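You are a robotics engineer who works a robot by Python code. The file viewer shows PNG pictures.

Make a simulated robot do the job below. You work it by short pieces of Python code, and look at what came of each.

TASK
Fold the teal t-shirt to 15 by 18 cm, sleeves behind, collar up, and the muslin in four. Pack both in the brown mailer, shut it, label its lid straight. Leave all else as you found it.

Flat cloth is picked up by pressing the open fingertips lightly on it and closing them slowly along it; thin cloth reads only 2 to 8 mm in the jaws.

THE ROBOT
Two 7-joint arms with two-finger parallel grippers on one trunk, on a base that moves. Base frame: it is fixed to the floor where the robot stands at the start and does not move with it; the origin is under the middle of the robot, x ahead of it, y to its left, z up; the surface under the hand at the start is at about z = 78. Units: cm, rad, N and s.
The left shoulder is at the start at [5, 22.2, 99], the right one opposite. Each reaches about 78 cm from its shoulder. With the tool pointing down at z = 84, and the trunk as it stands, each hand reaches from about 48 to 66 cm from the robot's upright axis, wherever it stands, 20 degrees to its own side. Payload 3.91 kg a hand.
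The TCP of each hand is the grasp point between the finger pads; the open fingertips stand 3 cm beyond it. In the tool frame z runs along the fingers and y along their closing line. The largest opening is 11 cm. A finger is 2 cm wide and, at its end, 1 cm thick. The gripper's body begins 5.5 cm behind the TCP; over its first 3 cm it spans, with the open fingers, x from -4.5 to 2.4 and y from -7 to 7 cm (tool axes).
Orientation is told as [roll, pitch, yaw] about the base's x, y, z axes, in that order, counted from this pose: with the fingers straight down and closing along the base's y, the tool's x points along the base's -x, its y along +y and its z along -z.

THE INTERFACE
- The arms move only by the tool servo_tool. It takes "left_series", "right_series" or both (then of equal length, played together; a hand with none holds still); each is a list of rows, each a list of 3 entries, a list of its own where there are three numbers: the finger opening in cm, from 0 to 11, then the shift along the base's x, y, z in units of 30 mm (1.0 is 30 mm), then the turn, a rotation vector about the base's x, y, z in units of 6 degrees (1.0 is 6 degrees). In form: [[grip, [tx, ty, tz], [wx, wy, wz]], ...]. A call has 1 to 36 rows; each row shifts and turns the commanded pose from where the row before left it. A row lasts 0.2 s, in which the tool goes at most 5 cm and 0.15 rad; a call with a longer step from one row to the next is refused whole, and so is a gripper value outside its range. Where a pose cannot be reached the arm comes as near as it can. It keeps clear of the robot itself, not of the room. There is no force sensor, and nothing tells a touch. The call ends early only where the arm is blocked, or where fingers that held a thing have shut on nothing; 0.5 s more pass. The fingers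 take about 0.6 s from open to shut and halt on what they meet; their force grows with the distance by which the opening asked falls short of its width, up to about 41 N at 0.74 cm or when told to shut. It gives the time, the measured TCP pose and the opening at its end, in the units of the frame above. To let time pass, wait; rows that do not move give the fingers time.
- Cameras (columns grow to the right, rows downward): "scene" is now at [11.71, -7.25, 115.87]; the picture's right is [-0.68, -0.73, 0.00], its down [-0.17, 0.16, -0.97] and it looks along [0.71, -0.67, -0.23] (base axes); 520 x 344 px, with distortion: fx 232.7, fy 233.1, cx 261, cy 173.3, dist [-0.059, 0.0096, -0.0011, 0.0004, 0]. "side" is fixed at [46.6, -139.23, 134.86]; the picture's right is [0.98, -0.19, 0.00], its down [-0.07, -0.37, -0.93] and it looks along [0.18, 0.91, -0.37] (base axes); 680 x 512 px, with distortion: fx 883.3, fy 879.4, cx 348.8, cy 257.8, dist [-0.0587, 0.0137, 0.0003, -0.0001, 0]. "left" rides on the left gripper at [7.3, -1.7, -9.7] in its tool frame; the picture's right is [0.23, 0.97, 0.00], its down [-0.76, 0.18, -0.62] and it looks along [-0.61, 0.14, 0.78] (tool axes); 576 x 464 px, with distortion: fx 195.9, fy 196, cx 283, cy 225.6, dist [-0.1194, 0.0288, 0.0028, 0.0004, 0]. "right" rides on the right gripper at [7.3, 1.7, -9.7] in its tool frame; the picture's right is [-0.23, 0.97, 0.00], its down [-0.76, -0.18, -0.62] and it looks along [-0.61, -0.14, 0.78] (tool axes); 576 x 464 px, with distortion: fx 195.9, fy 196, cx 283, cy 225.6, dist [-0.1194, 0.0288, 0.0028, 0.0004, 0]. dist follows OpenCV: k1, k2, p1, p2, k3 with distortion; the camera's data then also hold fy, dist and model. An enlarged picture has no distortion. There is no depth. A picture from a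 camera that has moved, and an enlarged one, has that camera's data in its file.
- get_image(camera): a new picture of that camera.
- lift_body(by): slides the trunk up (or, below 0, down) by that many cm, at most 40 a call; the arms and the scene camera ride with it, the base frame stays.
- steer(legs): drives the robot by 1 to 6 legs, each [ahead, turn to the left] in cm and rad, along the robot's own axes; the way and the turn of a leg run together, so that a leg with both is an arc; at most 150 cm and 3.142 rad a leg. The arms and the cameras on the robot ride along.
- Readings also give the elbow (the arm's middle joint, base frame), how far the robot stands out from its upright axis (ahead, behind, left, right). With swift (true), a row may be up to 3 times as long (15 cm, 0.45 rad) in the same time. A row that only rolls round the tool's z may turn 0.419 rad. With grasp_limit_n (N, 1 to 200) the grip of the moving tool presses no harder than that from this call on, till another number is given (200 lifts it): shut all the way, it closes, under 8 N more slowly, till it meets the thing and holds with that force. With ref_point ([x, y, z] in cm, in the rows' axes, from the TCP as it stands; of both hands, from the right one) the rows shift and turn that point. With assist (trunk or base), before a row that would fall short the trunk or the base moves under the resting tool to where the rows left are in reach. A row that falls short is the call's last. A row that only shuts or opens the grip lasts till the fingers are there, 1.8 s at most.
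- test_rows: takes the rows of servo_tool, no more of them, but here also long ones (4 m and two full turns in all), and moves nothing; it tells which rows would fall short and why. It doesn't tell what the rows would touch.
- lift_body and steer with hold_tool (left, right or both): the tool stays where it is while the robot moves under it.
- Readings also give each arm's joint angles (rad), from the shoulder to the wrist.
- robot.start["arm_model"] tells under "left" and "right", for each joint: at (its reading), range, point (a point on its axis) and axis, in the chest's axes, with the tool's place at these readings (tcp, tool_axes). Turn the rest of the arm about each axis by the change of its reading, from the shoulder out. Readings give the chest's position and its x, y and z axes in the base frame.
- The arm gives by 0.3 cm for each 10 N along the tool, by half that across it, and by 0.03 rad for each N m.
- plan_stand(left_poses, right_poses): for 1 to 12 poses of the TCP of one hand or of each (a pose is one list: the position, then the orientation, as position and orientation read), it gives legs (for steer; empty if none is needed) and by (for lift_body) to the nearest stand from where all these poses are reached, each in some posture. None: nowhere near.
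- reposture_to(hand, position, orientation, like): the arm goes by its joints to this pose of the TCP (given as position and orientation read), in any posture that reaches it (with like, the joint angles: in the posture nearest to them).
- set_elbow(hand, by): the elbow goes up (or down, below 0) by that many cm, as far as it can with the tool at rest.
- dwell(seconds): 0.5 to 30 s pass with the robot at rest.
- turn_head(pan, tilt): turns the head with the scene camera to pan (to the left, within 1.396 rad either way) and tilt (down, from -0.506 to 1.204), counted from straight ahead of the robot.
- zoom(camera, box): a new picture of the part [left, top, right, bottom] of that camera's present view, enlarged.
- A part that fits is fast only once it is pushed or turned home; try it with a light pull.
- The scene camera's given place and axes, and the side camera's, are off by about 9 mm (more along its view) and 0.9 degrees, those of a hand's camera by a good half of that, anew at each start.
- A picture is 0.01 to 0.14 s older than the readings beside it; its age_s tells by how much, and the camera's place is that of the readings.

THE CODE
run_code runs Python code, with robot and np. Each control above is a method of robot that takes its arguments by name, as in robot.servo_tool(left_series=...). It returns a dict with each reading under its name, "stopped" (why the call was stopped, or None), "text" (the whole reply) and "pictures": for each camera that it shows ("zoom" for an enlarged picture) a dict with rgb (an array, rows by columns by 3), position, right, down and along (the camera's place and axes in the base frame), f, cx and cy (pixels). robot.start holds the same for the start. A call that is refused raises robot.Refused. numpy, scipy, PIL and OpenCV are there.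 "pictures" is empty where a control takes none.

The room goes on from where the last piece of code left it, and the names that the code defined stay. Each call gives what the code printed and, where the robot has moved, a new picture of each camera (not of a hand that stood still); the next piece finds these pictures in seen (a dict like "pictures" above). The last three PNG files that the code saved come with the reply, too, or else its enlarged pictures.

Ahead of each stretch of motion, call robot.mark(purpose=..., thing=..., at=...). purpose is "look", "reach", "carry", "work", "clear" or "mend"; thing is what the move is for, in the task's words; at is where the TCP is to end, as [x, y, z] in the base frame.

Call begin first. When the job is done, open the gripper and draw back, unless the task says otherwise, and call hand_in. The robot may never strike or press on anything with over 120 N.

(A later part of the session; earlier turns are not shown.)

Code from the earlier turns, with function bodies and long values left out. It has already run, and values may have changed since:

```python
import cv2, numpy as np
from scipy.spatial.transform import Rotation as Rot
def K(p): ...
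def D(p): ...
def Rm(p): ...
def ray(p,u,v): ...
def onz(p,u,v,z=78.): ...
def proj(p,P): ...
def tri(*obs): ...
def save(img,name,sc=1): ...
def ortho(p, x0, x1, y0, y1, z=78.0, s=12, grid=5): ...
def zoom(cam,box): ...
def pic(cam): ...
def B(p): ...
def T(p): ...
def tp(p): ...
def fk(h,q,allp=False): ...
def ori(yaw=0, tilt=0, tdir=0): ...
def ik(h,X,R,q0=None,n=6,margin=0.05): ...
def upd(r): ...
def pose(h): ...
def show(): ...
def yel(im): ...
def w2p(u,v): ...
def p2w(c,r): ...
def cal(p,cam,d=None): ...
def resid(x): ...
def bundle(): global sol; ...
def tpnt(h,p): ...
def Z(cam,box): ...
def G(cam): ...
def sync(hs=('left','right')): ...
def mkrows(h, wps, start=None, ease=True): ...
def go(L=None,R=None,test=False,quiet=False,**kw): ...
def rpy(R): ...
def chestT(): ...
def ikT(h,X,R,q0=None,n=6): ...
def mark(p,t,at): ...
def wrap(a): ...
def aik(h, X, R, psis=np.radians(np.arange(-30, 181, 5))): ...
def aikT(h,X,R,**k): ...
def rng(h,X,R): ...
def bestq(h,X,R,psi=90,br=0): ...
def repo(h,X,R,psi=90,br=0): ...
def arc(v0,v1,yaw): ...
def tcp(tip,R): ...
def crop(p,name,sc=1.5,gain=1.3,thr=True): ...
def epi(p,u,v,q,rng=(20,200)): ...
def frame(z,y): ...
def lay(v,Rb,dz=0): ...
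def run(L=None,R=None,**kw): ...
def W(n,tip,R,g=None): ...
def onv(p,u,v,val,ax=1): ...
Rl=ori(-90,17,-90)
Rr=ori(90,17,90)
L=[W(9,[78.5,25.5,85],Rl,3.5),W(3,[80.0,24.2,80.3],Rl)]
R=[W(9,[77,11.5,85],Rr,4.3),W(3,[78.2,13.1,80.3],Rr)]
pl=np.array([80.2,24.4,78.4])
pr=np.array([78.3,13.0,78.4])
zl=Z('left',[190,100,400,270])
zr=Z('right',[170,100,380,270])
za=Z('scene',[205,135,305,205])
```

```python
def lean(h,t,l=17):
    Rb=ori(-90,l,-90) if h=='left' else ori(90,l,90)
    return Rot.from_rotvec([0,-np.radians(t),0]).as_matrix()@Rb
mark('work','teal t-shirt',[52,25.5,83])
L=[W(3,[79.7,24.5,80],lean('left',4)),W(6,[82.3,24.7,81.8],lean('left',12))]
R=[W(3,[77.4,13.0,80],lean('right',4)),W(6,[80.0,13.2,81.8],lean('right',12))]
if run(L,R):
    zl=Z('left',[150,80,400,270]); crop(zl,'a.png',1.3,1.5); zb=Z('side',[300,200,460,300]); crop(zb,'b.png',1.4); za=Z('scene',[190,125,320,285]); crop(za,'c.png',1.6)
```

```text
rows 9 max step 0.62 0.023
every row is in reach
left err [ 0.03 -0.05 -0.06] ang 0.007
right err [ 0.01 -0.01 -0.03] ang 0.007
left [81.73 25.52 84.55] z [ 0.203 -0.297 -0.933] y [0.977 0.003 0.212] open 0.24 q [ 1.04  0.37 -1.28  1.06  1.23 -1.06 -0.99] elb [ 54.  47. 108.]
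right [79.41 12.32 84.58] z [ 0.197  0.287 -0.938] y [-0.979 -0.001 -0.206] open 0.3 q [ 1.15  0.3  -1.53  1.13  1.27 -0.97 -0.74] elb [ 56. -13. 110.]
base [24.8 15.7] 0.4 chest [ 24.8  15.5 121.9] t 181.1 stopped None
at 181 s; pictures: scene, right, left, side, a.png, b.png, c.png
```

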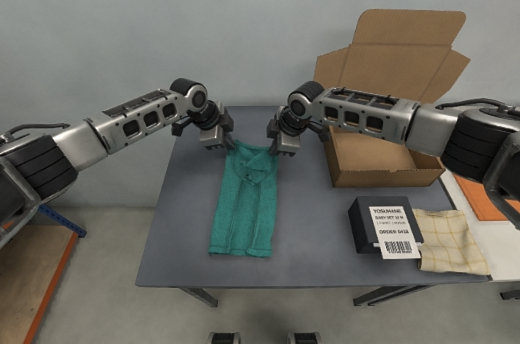

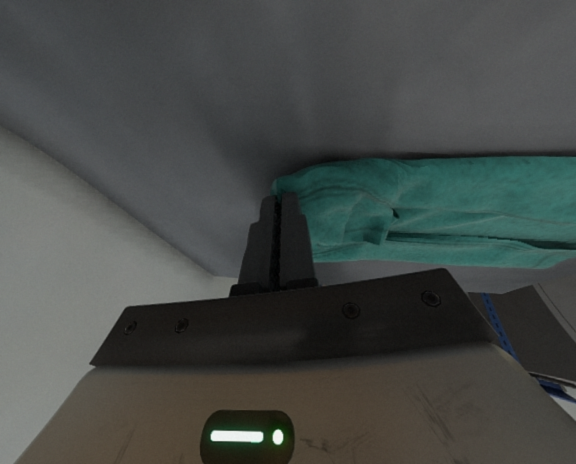

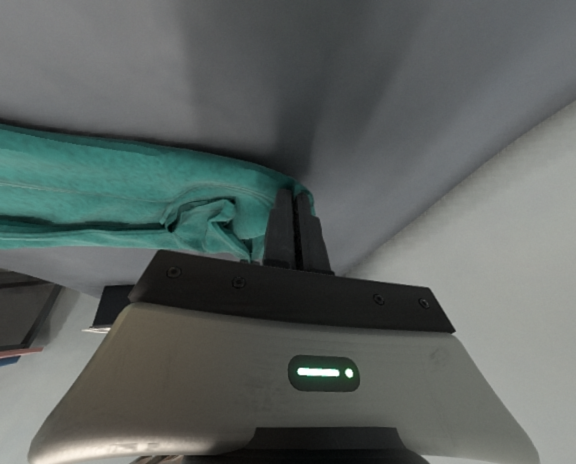

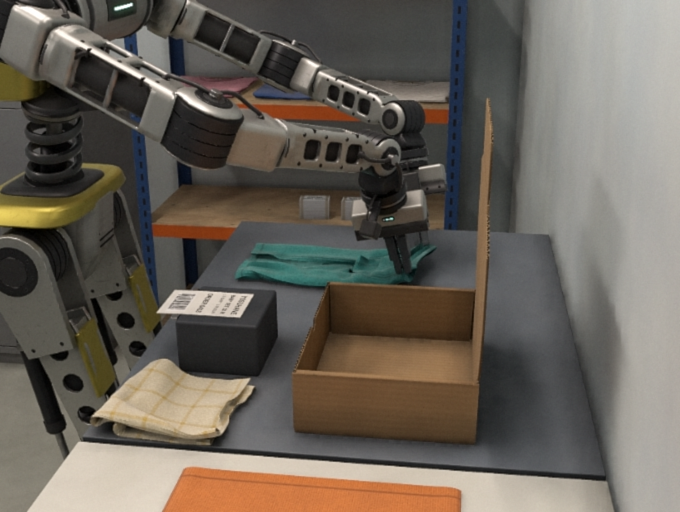

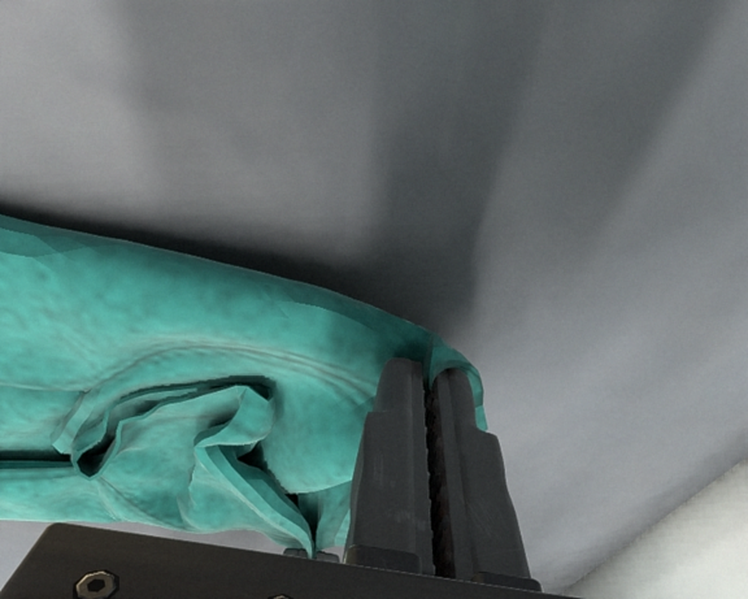

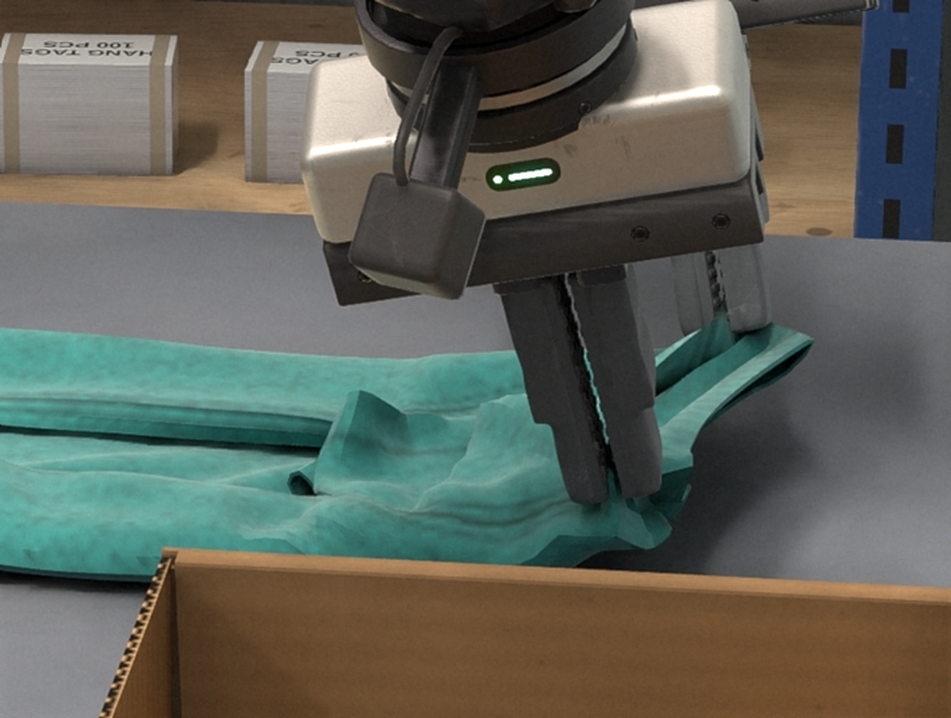

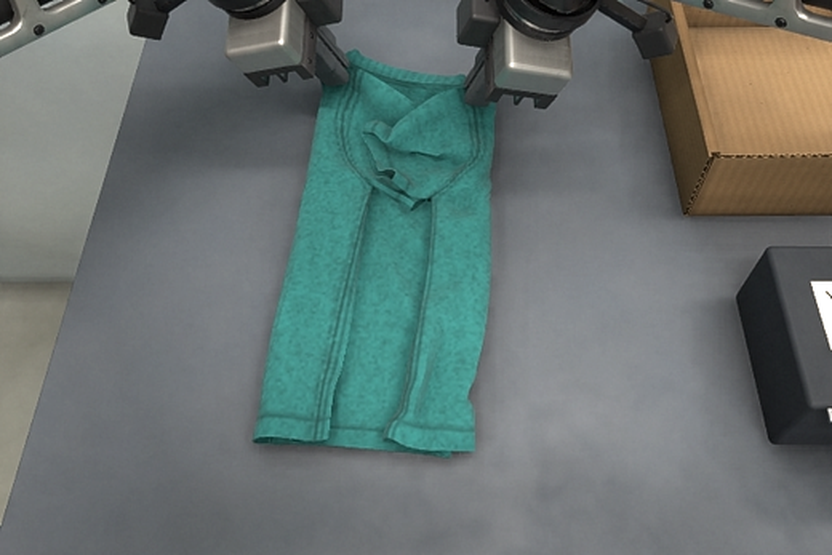

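```python
za=Z('scene',[170,130,330,275]); save(ortho(za,45,92,2,36,z=78.5,s=20),'a.png')
for t in(20,28,35):
    for h,p in(('left',[52.5,26,80.5]),('right',[54.5,14.5,80.5])):
        Rr_=lean(h,t); print(t,h,rng(h,tcp(p,Rr_),Rr_))
```

```text
20 left [(-15, 130, 30), None]
20 right [(-5, 155, 33), (105, 155, 11)]
28 left [(-15, 130, 30), None]
28 right [(-5, 155, 33), None]
35 left [(-15, 130, 30), None]
35 right [(-5, 155, 33), None]
at 181 s; pictures: a.png
```

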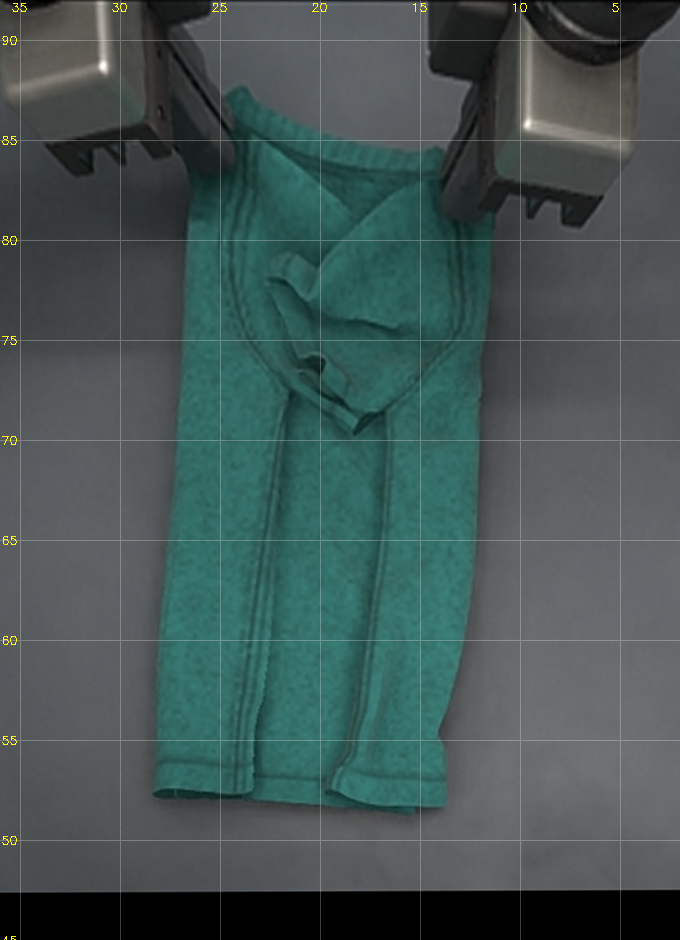

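```python
L=[W(5,[77.3,25.0,86.8],lean('left',6)),W(6,[68,25.6,89.3],lean('left',12)),W(6,[58.5,26.2,86.3],lean('left',22)),W(6,[52.5,26.6,81.5],lean('left',30))]
R=[W(5,[75.4,13.5,85.8],lean('right',6)),W(6,[67.2,14.1,87.6],lean('right',12)),W(6,[59.0,14.7,85.3],lean('right',22)),W(6,[53.9,15.1,81.5],lean('right',30))]
if run(L,R):
    za=Z('scene',[170,150,330,290]); save(ortho(za,43,75,4,36,z=79.5,s=22),'a.png'); zb=Z('side',[190,210,350,320]); crop(zb,'b.png',1.5); zl=Z('left',[150,80,470,290]); crop(zl,'c.png',1.5,1.4)
```

```text
rows 23 max step 1.87 0.029
every row is in reach
left err [-0.03  0.02 -0.09] ang 0.007
right err [ 0.01 -0.02  0.01] ang 0.008
left [51.03 27.49 83.89] z [ 0.48  -0.296 -0.825] y [0.865 0.005 0.502] open 0.24 q [ 0.48  0.96 -1.55  2.36 -0.03 -1.1  -0.  ] elb [ 38.  61. 106.]
right [52.48 14.2  83.99] z [ 0.479  0.285 -0.831] y [-0.867  0.001 -0.499] open 0.29 q [ 0.86  0.5  -1.88  2.2   0.1  -1.36  0.3 ] elb [ 50. -19. 104.]
base [24.8 15.7] 0.4 chest [ 24.8  15.5 122. ] t 186.1 stopped None
at 186 s; pictures: scene, right, left, side, a.png, b.png, c.png
```

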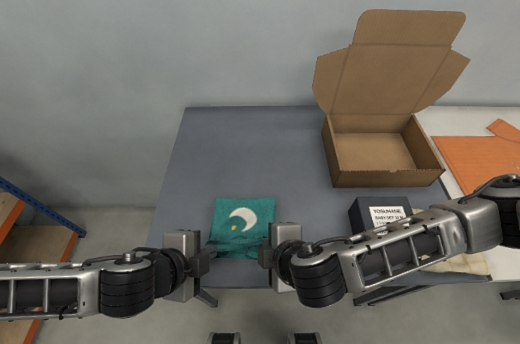

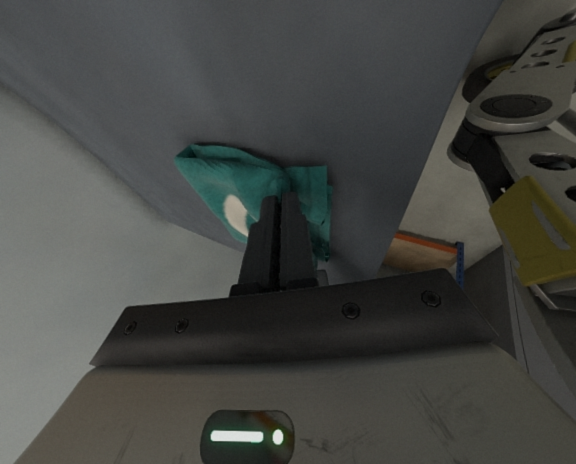

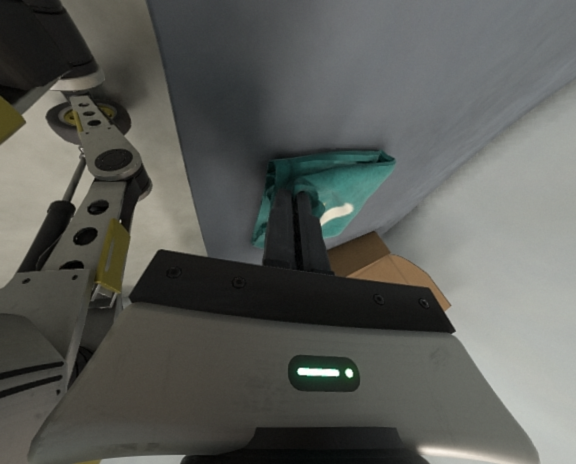

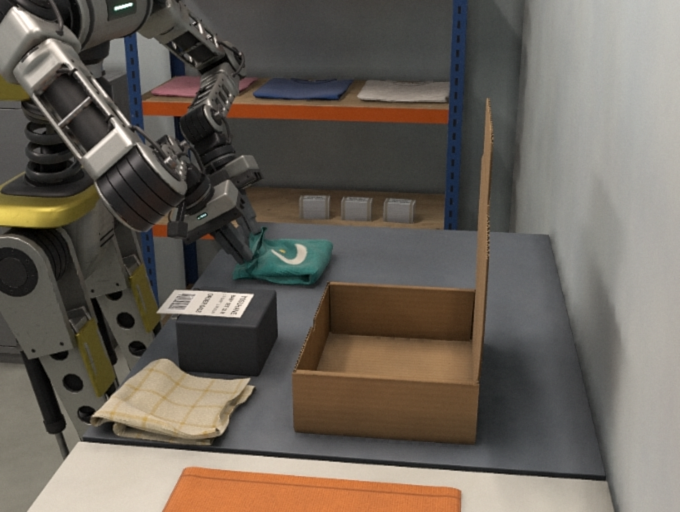

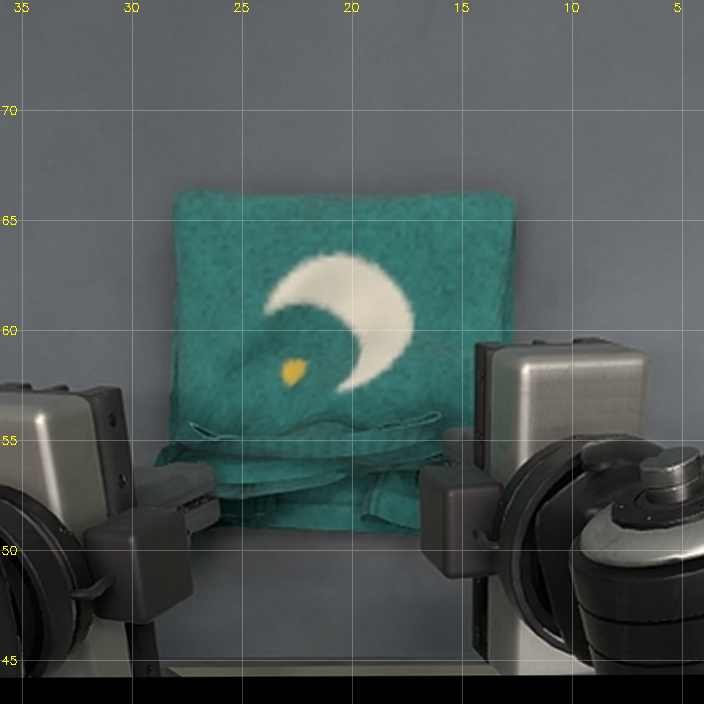

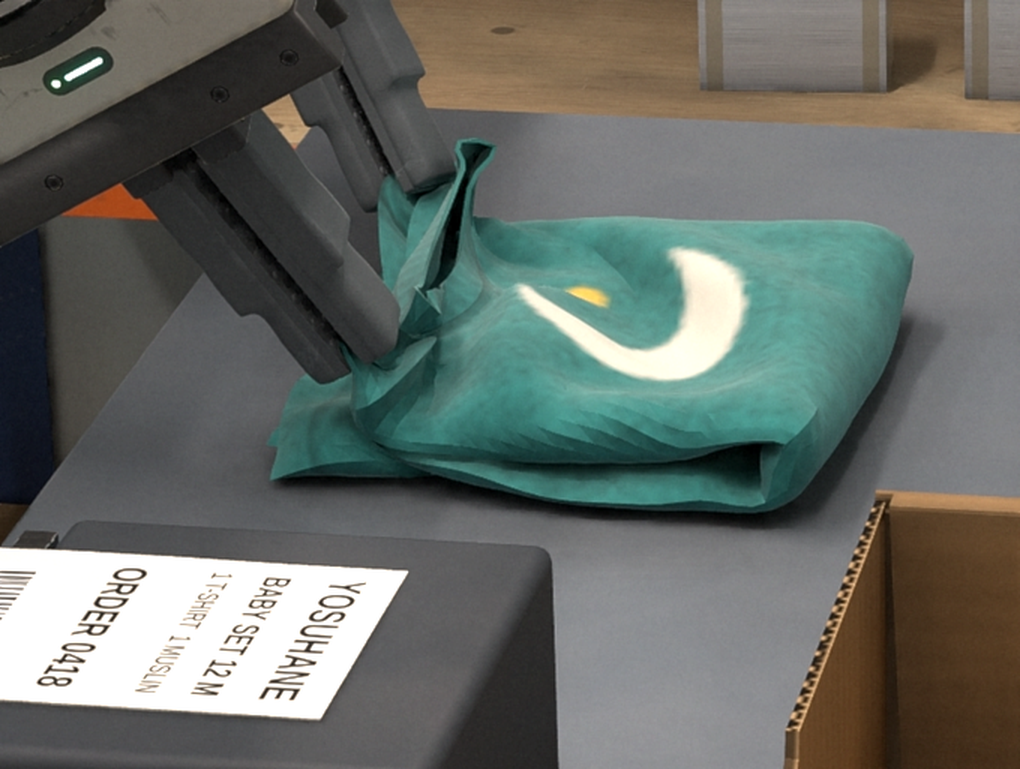

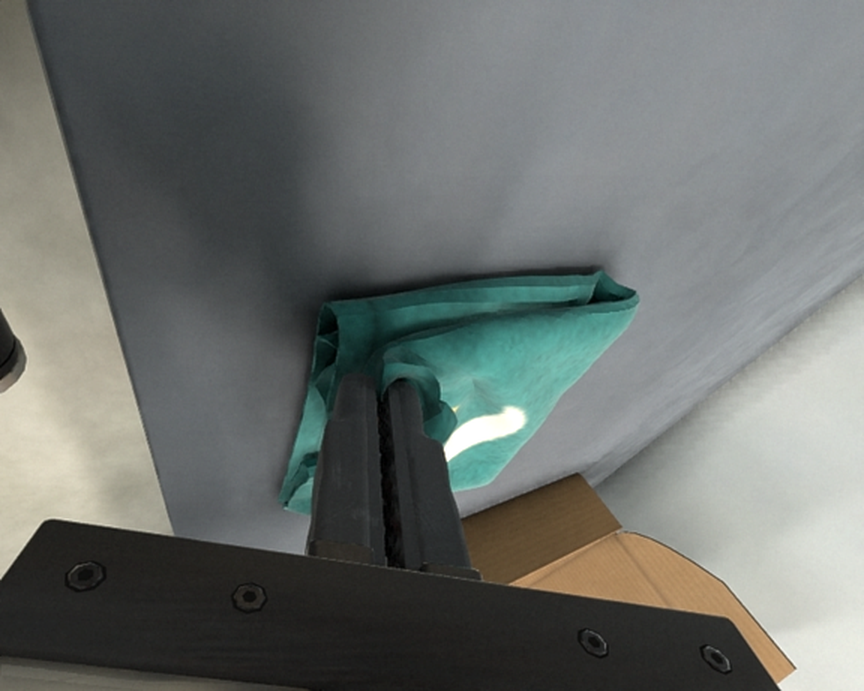

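```python
L=[W(6,[50.2,26.6,80.4],lean('left',30))]
R=[W(6,[51.6,15.1,80.4],lean('right',30))]
if run(L,R):
    za=Z('scene',[170,150,330,290]); save(ortho(za,43,75,4,36,z=79.5,s=22),'a.png'); zb=Z('side',[190,210,350,320]); crop(zb,'b.png',1.5)
```

```text
rows 6 max step 0.42 0.0
every row is in reach
left err [ 0.02 -0.   -0.01] ang 0.008
right err [0.01 0.02 0.02] ang 0.008
left [48.78 27.47 82.87] z [ 0.481 -0.296 -0.825] y [0.865 0.007 0.502] open 0.24 q [ 0.41  0.96 -1.58  2.37 -0.13 -1.1   0.03] elb [ 37.  61. 105.]
right [50.18 14.25 82.9 ] z [ 0.477  0.286 -0.831] y [-0.868  0.001 -0.497] open 0.29 q [ 0.8   0.48 -1.91  2.2   0.02 -1.39  0.32] elb [ 49. -19. 102.]
base [24.8 15.7] 0.4 chest [ 24.8  15.5 122. ] t 187.7 stopped None
at 188 s; pictures: scene, right, left, side, a.png, b.png
```

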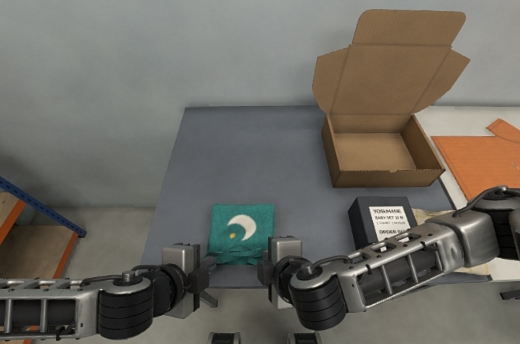

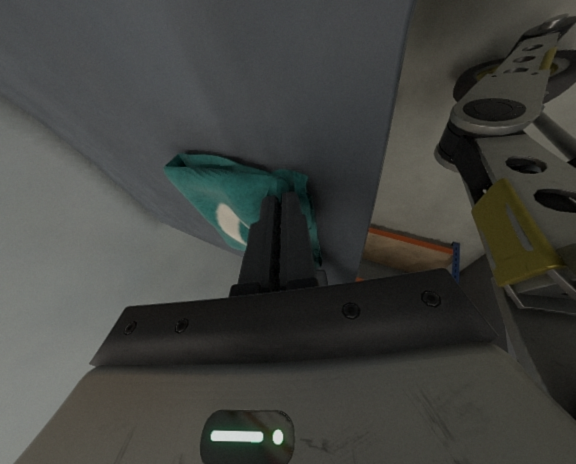

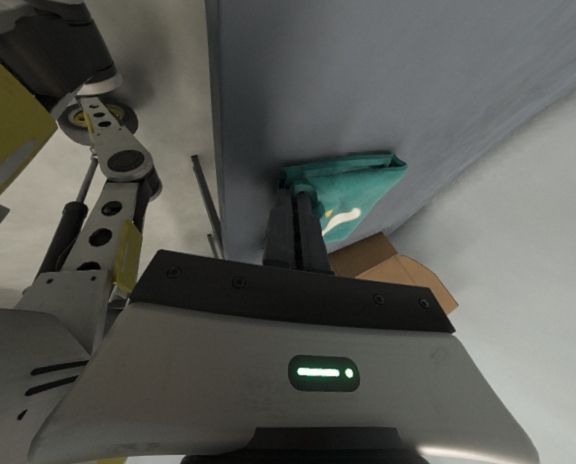

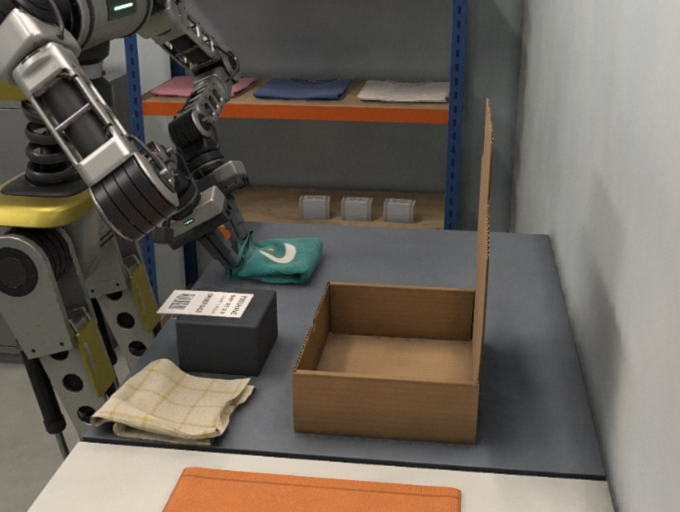

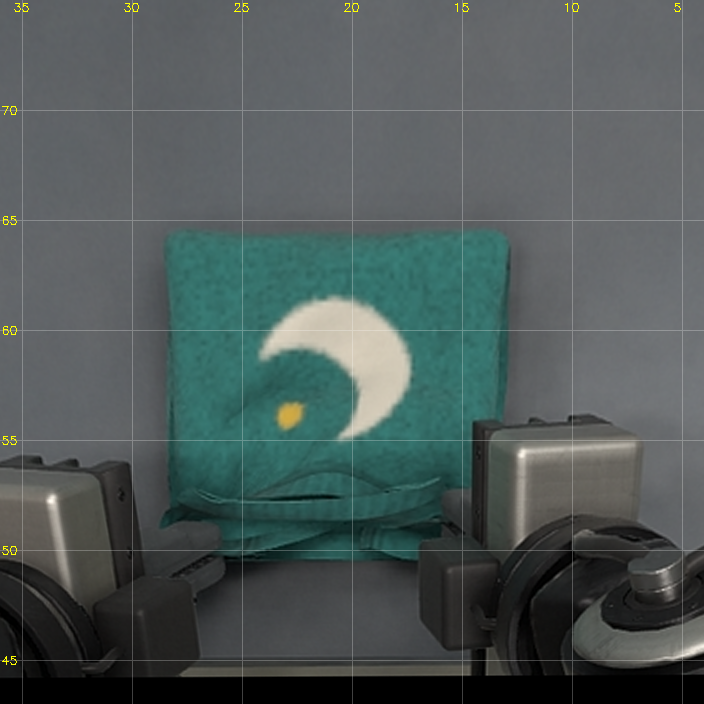

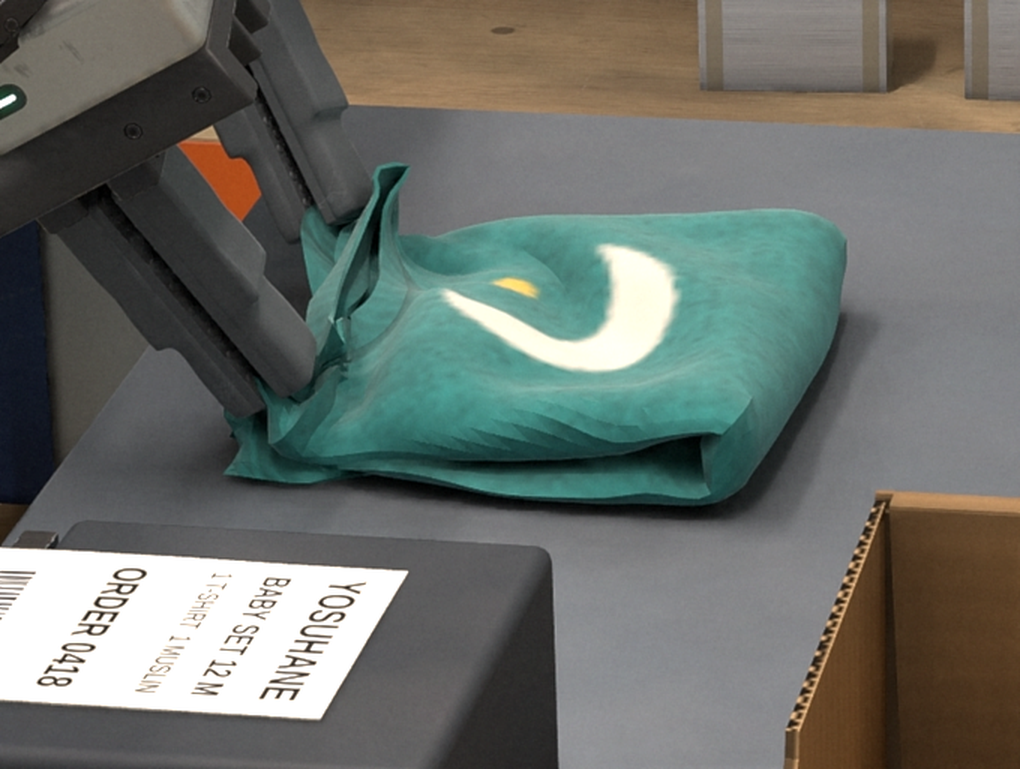

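```python
mark('clear','teal t-shirt',[56,38,90])
L=[W(3,[49.2,26.8,80.9],lean('left',22),2.4),W(4,[46.5,27.5,81.5],lean('left',5)),W(4,[47.5,33,85],lean('left',-5,8)),W(6,[57,40,88],ori(-70))]
R=[W(3,[50.6,14.9,80.9],lean('right',22),2.4),W(4,[47.0,14.2,81.5],lean('right',5)),W(4,[48,9,85],lean('right',-5,8)),W(6,[55,1,91],ori(70))]
if run(L,R):
    za=Z('scene',[170,170,330,300]); save(ortho(za,42,70,6,36,z=79.5,s=26),'a.png'); zb=Z('side',[180,210,340,320]); crop(zb,'b.png',1.5)
```

```text
rows 17 max step 2.41 0.074
every row is in reach
left err [ 0.04  0.03 -0.06] ang 0.01
right err [0.06 0.04 0.06] ang 0.008
left [57.04 40.03 90.94] z [ 0.005 -0.    -1.   ] y [0.937 0.35  0.005] open 2.42 q [ 0.91  1.13 -1.29  2.21  1.15 -1.47 -0.16] elb [ 41.  64. 114.]
right [55.06  1.04 94.06] z [-0.002 -0.007 -1.   ] y [-0.941  0.339  0.   ] open 2.39 q [ 1.21  0.83 -1.54  2.29  1.23 -1.56  0.24] elb [ 50. -27. 114.]
base [24.8 15.7] 0.4 chest [ 24.8  15.5 121.9] t 191.6 stopped None
at 192 s; pictures: scene, right, left, side, a.png, b.png
```

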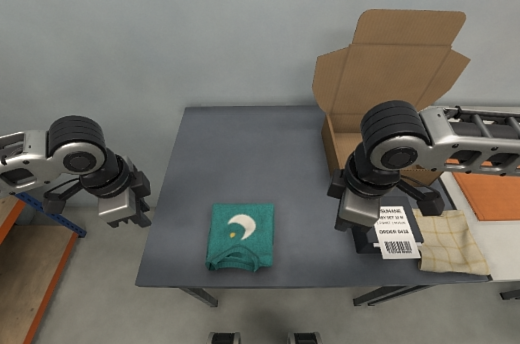

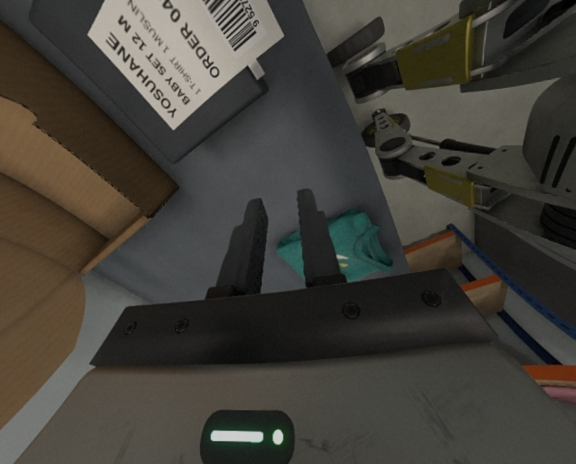

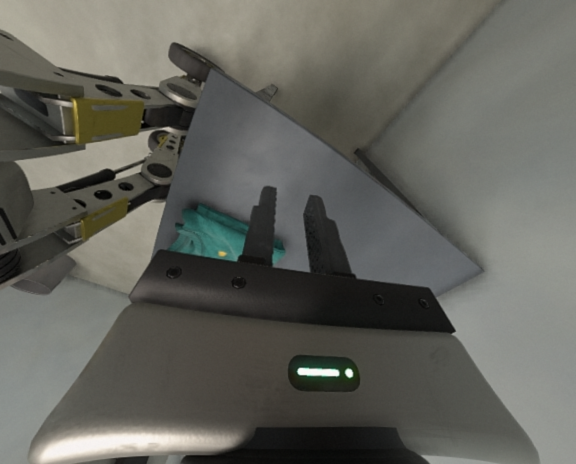

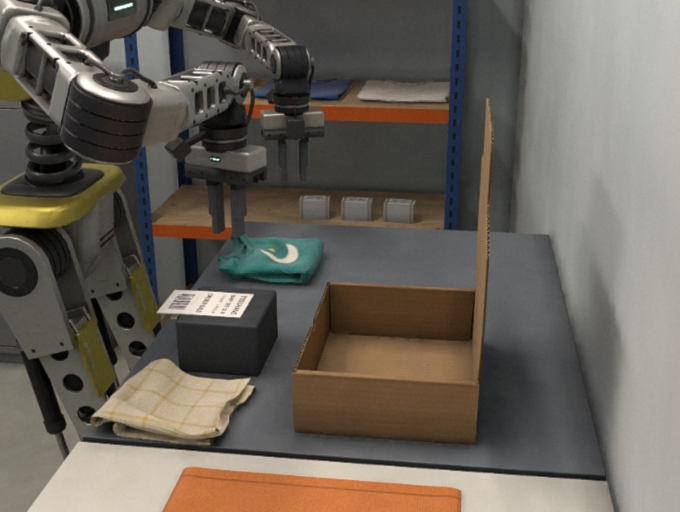

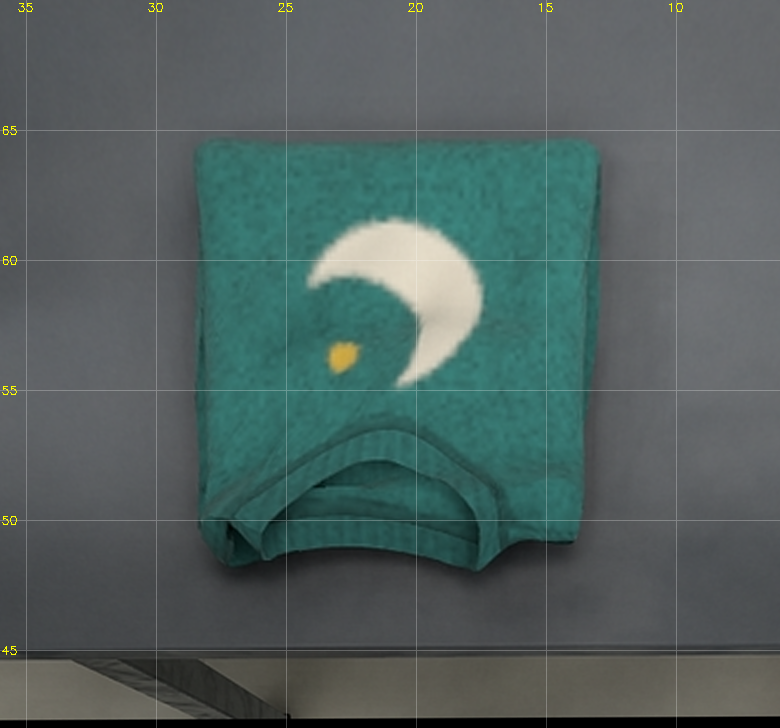

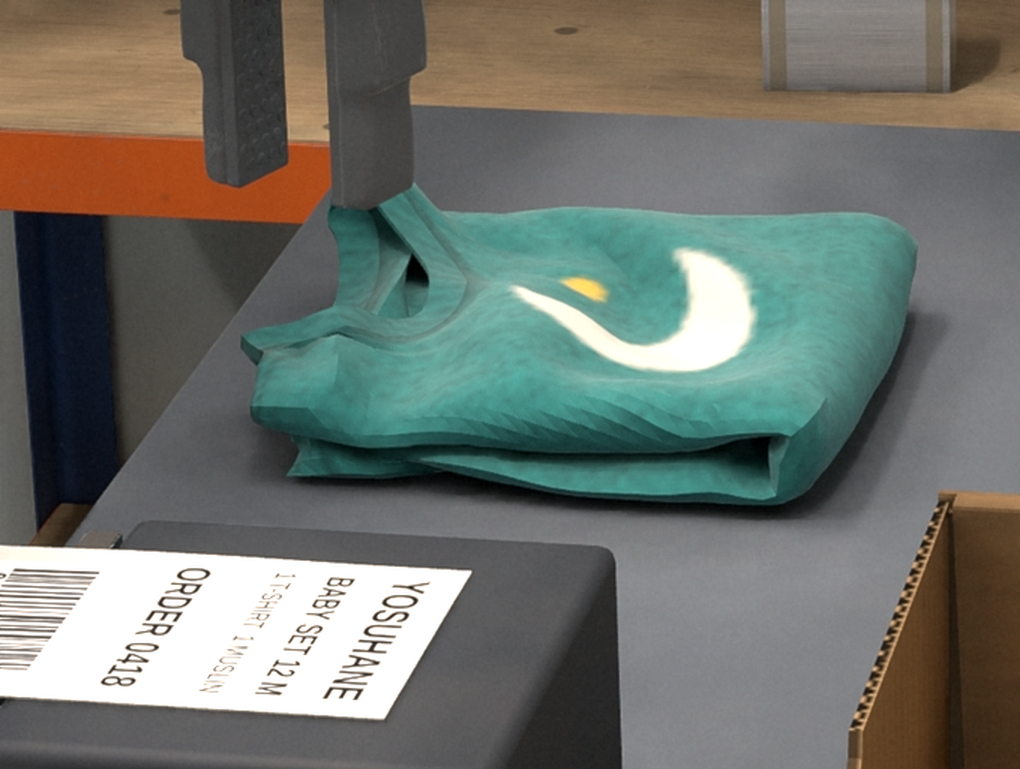

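```python
za=Z('scene',[195,232,290,285]); crop(za,'a.png',2,1.4); zb=Z('side',[205,225,275,285]); crop(zb,'b.png',1.5); zr=Z('right',[325,200,405,285]); crop(zr,'c.png',1.6,1.7)
```

```text
at 192 s; pictures: a.png, b.png, c.png
```

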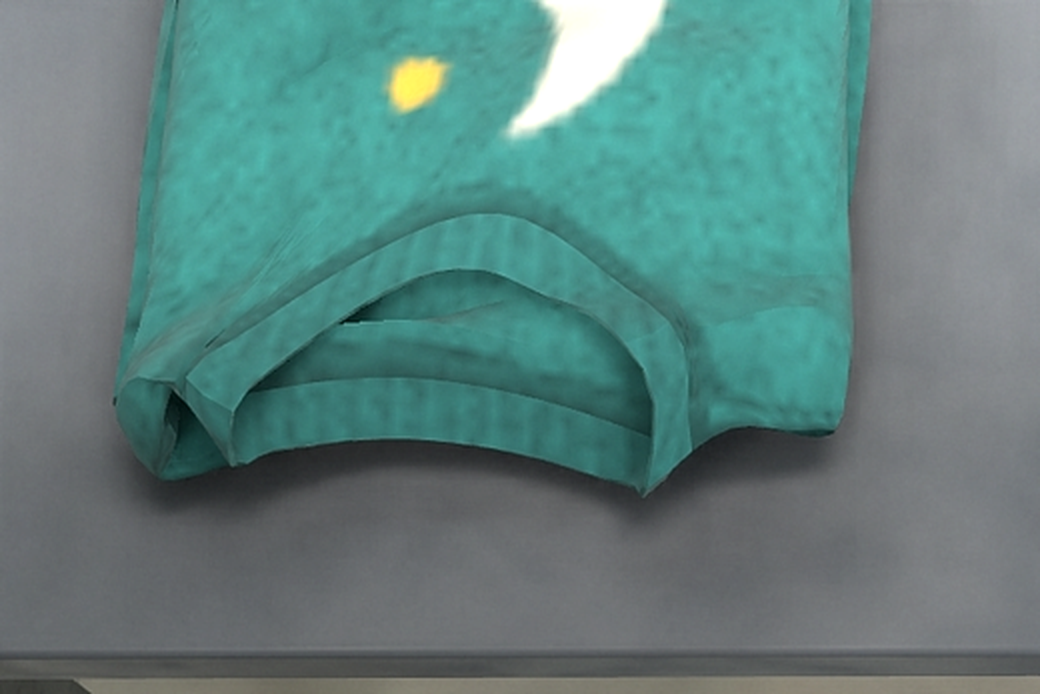

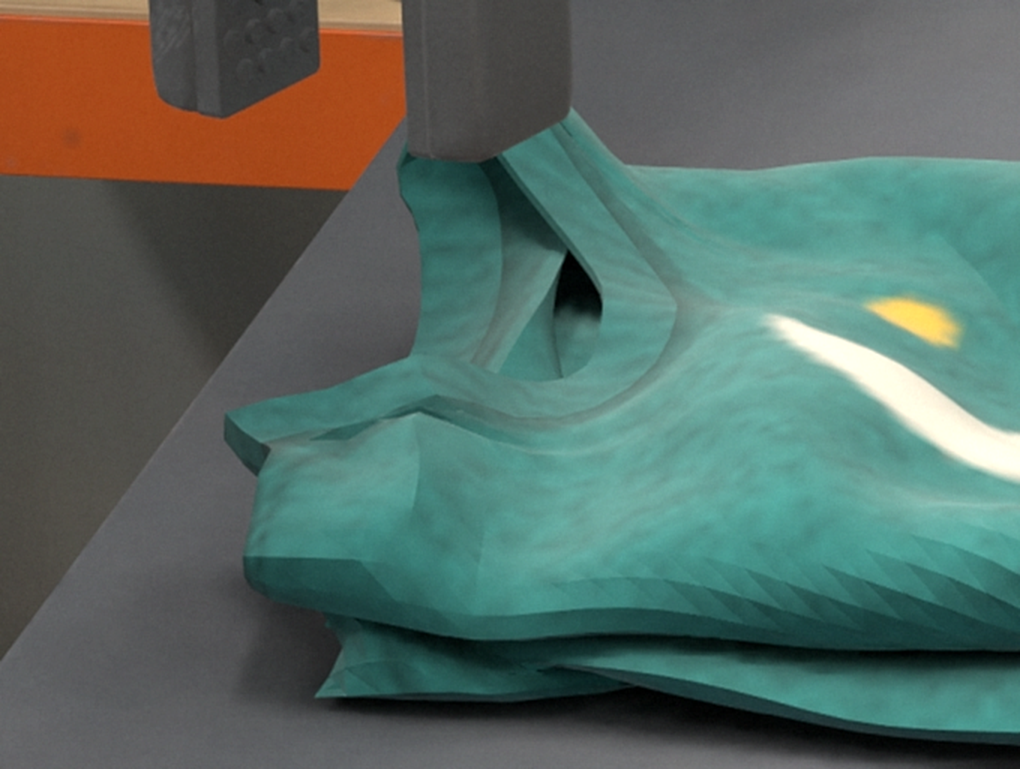

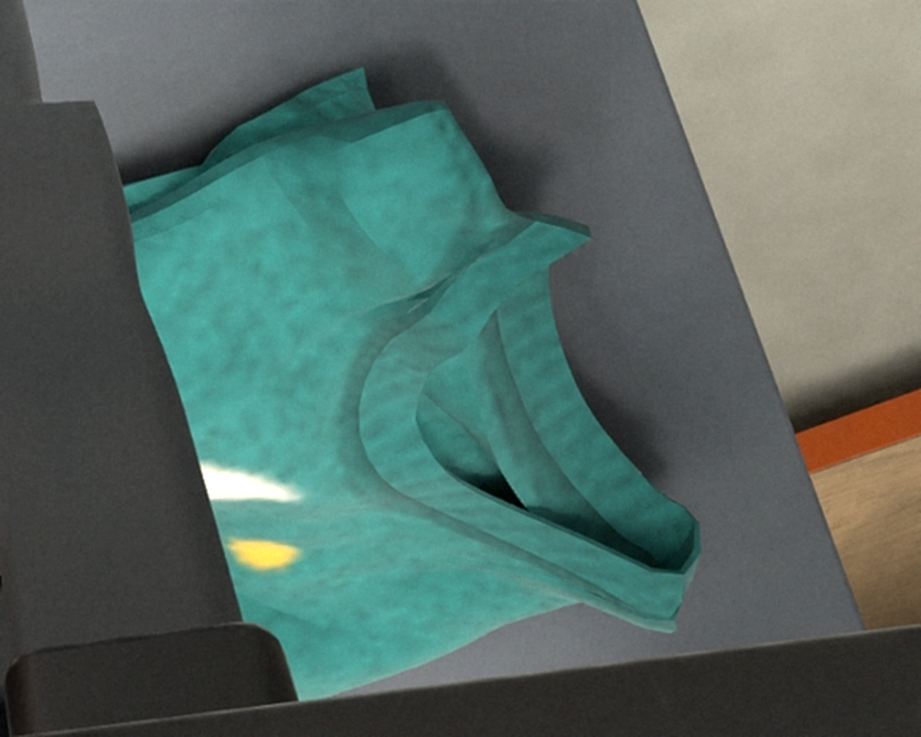

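```python
print('tipR',tri((za,645/2,492/2),(zb,226/1.5,418/1.5),(zr,591/1.6,236/1.6)))
print('shR',tri((za,838/2,428/2),(zb,245/1.5,560/1.5),(zr,441/1.6,106/1.6)))
print('hemR',tri((zb,316/1.5,697/1.5),(zr,363/1.6,68/1.6)))
print('tipL',tri((za,237/2,463/2),(zb,402/1.5,165/1.5),(zr,698/1.6,530/1.6)))
print('topL',tri((za,188/2,378/2),(zr,673/1.6,630/1.6)))
print('front neck',tri((za,470/2,268/2),(zb,602/1.5,305/1.5),(zr,417/1.6,410/1.6)))
print('back neck',tri((za,420/2,438/2),(zb,420/1.5,270/1.5),(zr,590/1.6,410/1.6)))
print('dot',tri((za,417/2,83/2),(zb,915/1.5,320/1.5),(zr,265/1.6,553/1.6)))
print('moon tip',tri((za,510/2,137/2),(zb,770/1.5,317/1.5),(zr,301/1.6,497/1.6)))
zc=Z('scene',[195,190,290,255]); crop(zc,'a.png',2,1.4); zd=Z('side',[265,228,335,292]); crop(zd,'b.png',1.5)
```

```text
tipR (array([47.96, 17.64, 80.32]), [0.16, 0.03, 0.19])
shR (array([49.27, 13.87, 79.88]), [0.16, 0.06, 0.22])
hemR (array([50.17, 13.86, 78.05]), [0.12, 0.12])
tipL (array([48.31, 25.47, 81.1 ]), [0.18, 0.06, 0.2])
topL (array([49.53, 26.28, 82.56]), [0.2, 0.2])
front neck (array([52.13, 21.07, 80.36]), [0.19, 0.43, 0.52])
back neck (array([49.16, 22.07, 80.54]), [0.42, 0.36, 0.21])
dot (array([56.12, 22.7 , 80.22]), [0.14, 0.05, 0.14])
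moon tip (array([54.68, 20.56, 81.  ]), [0.13, 0.04, 0.16])
at 192 s; pictures: a.png, b.png
```

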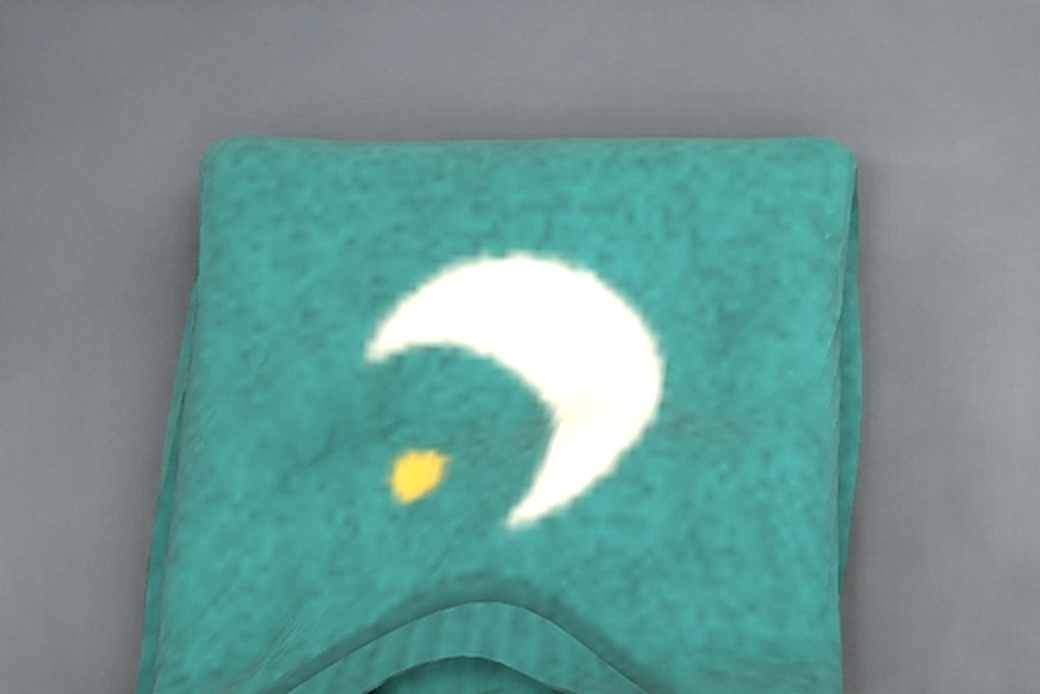

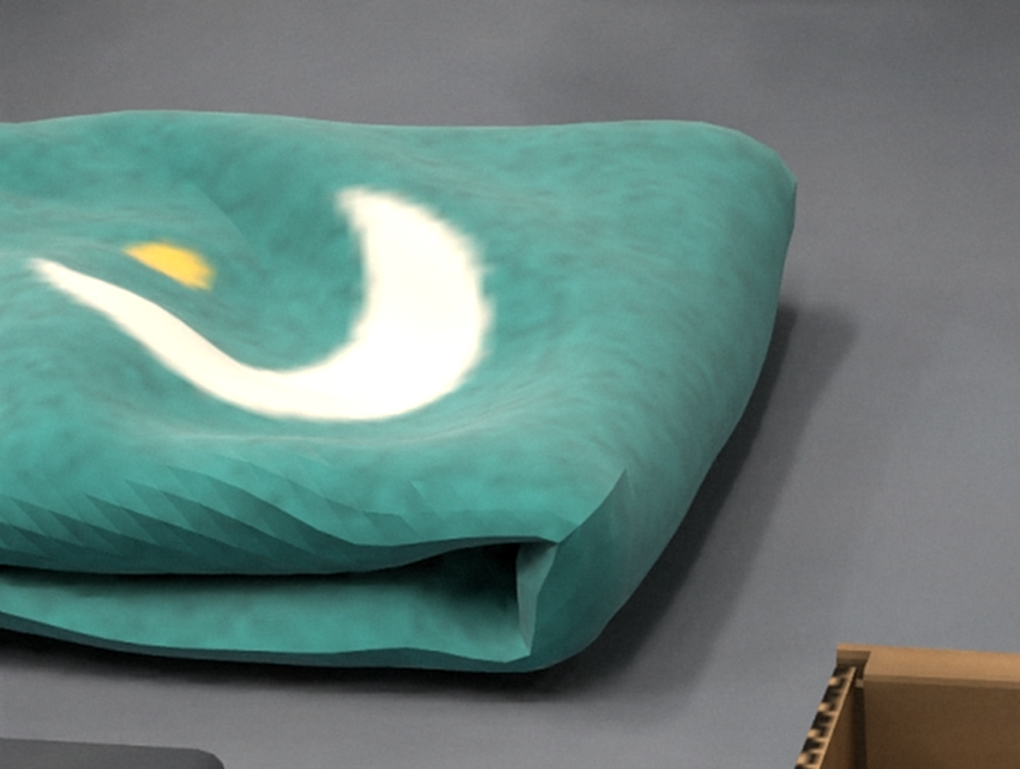

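```python
sync()
mark('work','teal t-shirt',[63.8,20.6,82])
Rp=ori(0,16,180)
R=[W(9,[62.6,18,85],Rp,11),W(3,[62.7,20.6,82],Rp),W(5,[63.0,20.6,79.1],Rp)]
L=[W(9,[52,36,88],ori(-15,10,0),7.8)]
if run(L,R):
    zb=Z('side',[190,210,350,320]); crop(zb,'b.png',1.5)
Rs=ori(0,20,0)
L=[W(6,[53,24,85.5],Rs),W(4,[53.2,21.7,81.2],Rs),W(3,[52.3,21.7,80.0],Rs),W(7,[46.8,21.7,79.3],ori(0,14,0)),W(4,[46.3,23,84],ori(0,8,0))]
r=go(L=L,test=True)
```

```text
rows 17 max step 3.03 0.139
every row is in reach
left err [-0.07 -0.04 -0.  ] ang 0.006
right err [-0.08  0.03  0.13] ang 0.006
left [51.41 35.96 90.95] z [ 0.171 -0.001 -0.985] y [0.26  0.965 0.044] open 7.84 q [ 0.73  1.11 -1.3   2.5   0.8  -1.52  1.08] elb [ 40.  64. 111.]
right [63.75 20.63 82.11] z [-0.277 -0.004 -0.961] y [ 0.002  1.    -0.005] open 10.99 q [ 1.03 -0.02 -1.51  1.07  1.31 -1.51  1.1 ] elb [ 55.  -4. 107.]
base [24.8 15.7] 0.4 chest [ 24.8  15.5 121.9] t 195.3 stopped None
rows 24 max step 2.76 0.052
left hand would fall short: row 18, 19 (row 18: the arm would meet the robot's body; short by 0.9 cm and 0.017 rad; no clear posture reaches the last pose from here; it does with the base -10.0 cm ahead and 0.0 to the left; it does with the tool turned by [-0.122, 0.227, -0.017] rad about the base axes; with assist the robot looks for a place from which the rows are in reach)
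at 195 s; pictures: scene, right, left, side, b.png
```

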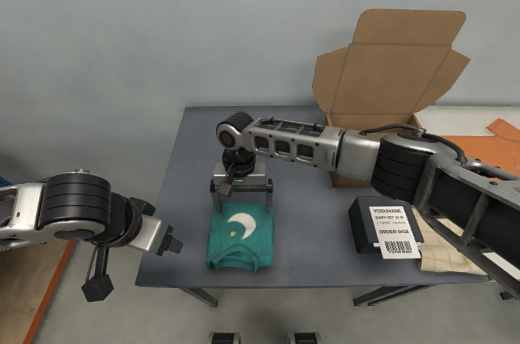

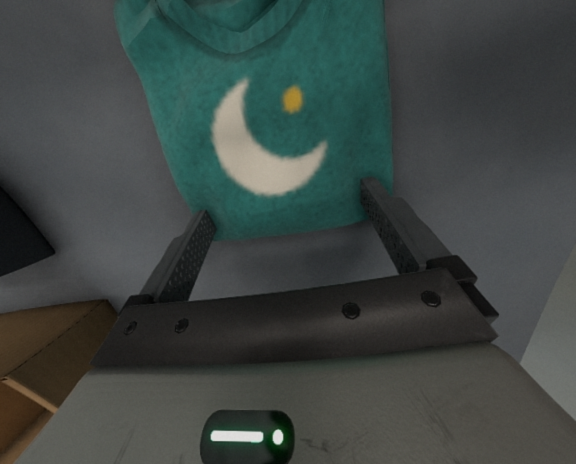

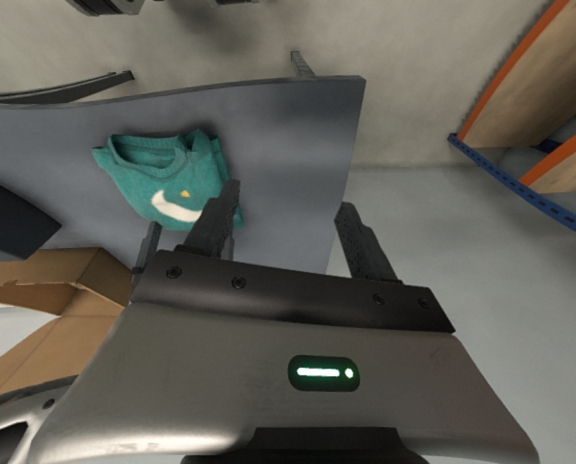

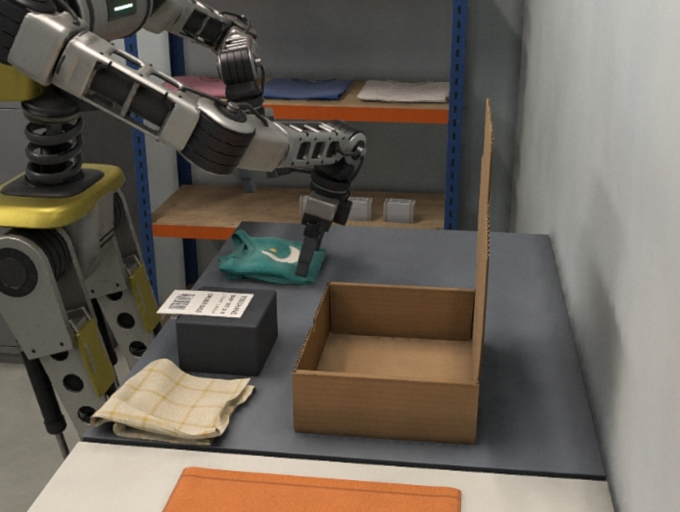

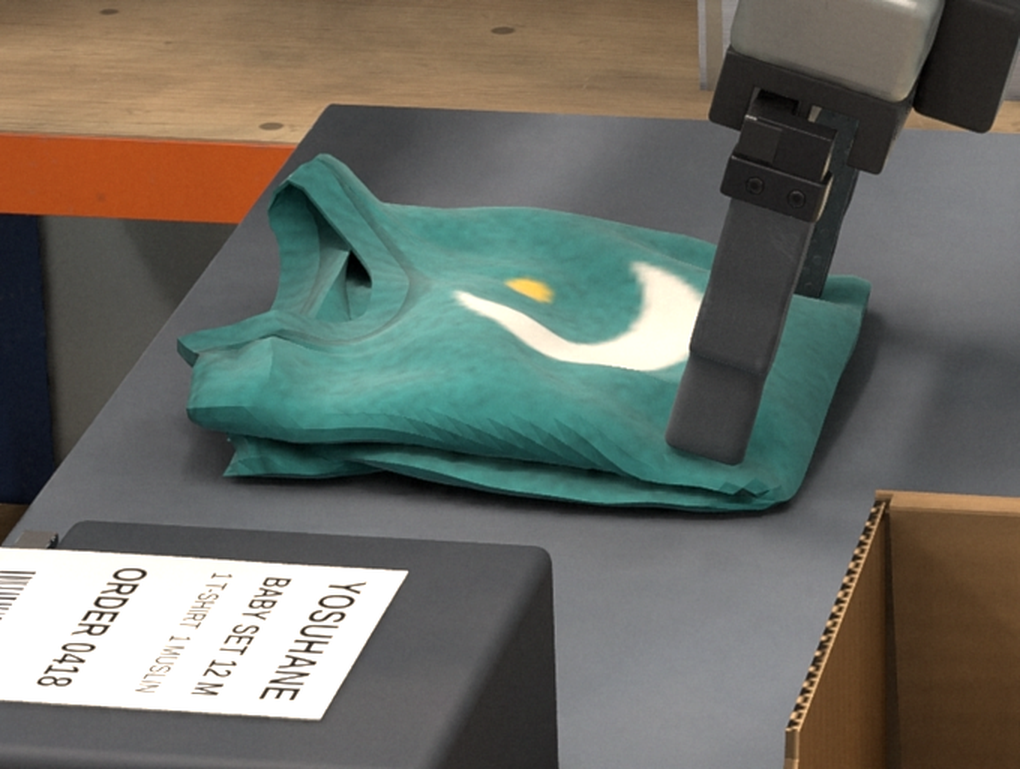

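```python
Rs=ori(0,12,0)
L=[W(6,[53,24,85.5],Rs),W(4,[53.2,21.7,81.4],Rs),W(3,[52.3,21.7,80.0],ori(0,9,0)),W(7,[47.2,21.7,79.2],ori(0,0,0)),W(2,[47.2,21.7,79.2],ori(0,0,0)),W(4,[47.4,23,84],ori(0,2,180)),W(6,[52,36,87],ori(-25))]
mark('work','teal t-shirt',[47.2,21.7,82.2])
if run(L):
    zb=Z('side',[180,210,340,320]); crop(zb,'b.png',1.5); za=Z('scene',[170,170,330,300]); save(ortho(za,42,70,6,36,z=79.5,s=26),'a.png')
```

```text
rows 32 max step 3.36 0.073
every row is in reach
left err [-0.12 -0.06  0.04] ang 0.006
left [51.88 35.94 90.04] z [-0.001 -0.002 -1.   ] y [ 0.428  0.904 -0.002] open 7.84 q [ 0.75  1.05 -1.24  2.37  1.01 -1.56  0.8 ] elb [ 41.  63. 110.]
right [63.79 20.59 82.05] z [-0.277  0.002 -0.961] y [0.    1.    0.002] open 10.99 q [ 1.03 -0.02 -1.51  1.07  1.31 -1.5   1.09] elb [ 55.  -4. 107.]
base [24.8 15.7] 0.4 chest [ 24.7  15.5 122. ] t 202.2 stopped None
at 202 s; pictures: scene, left, side, b.png, a.png
```

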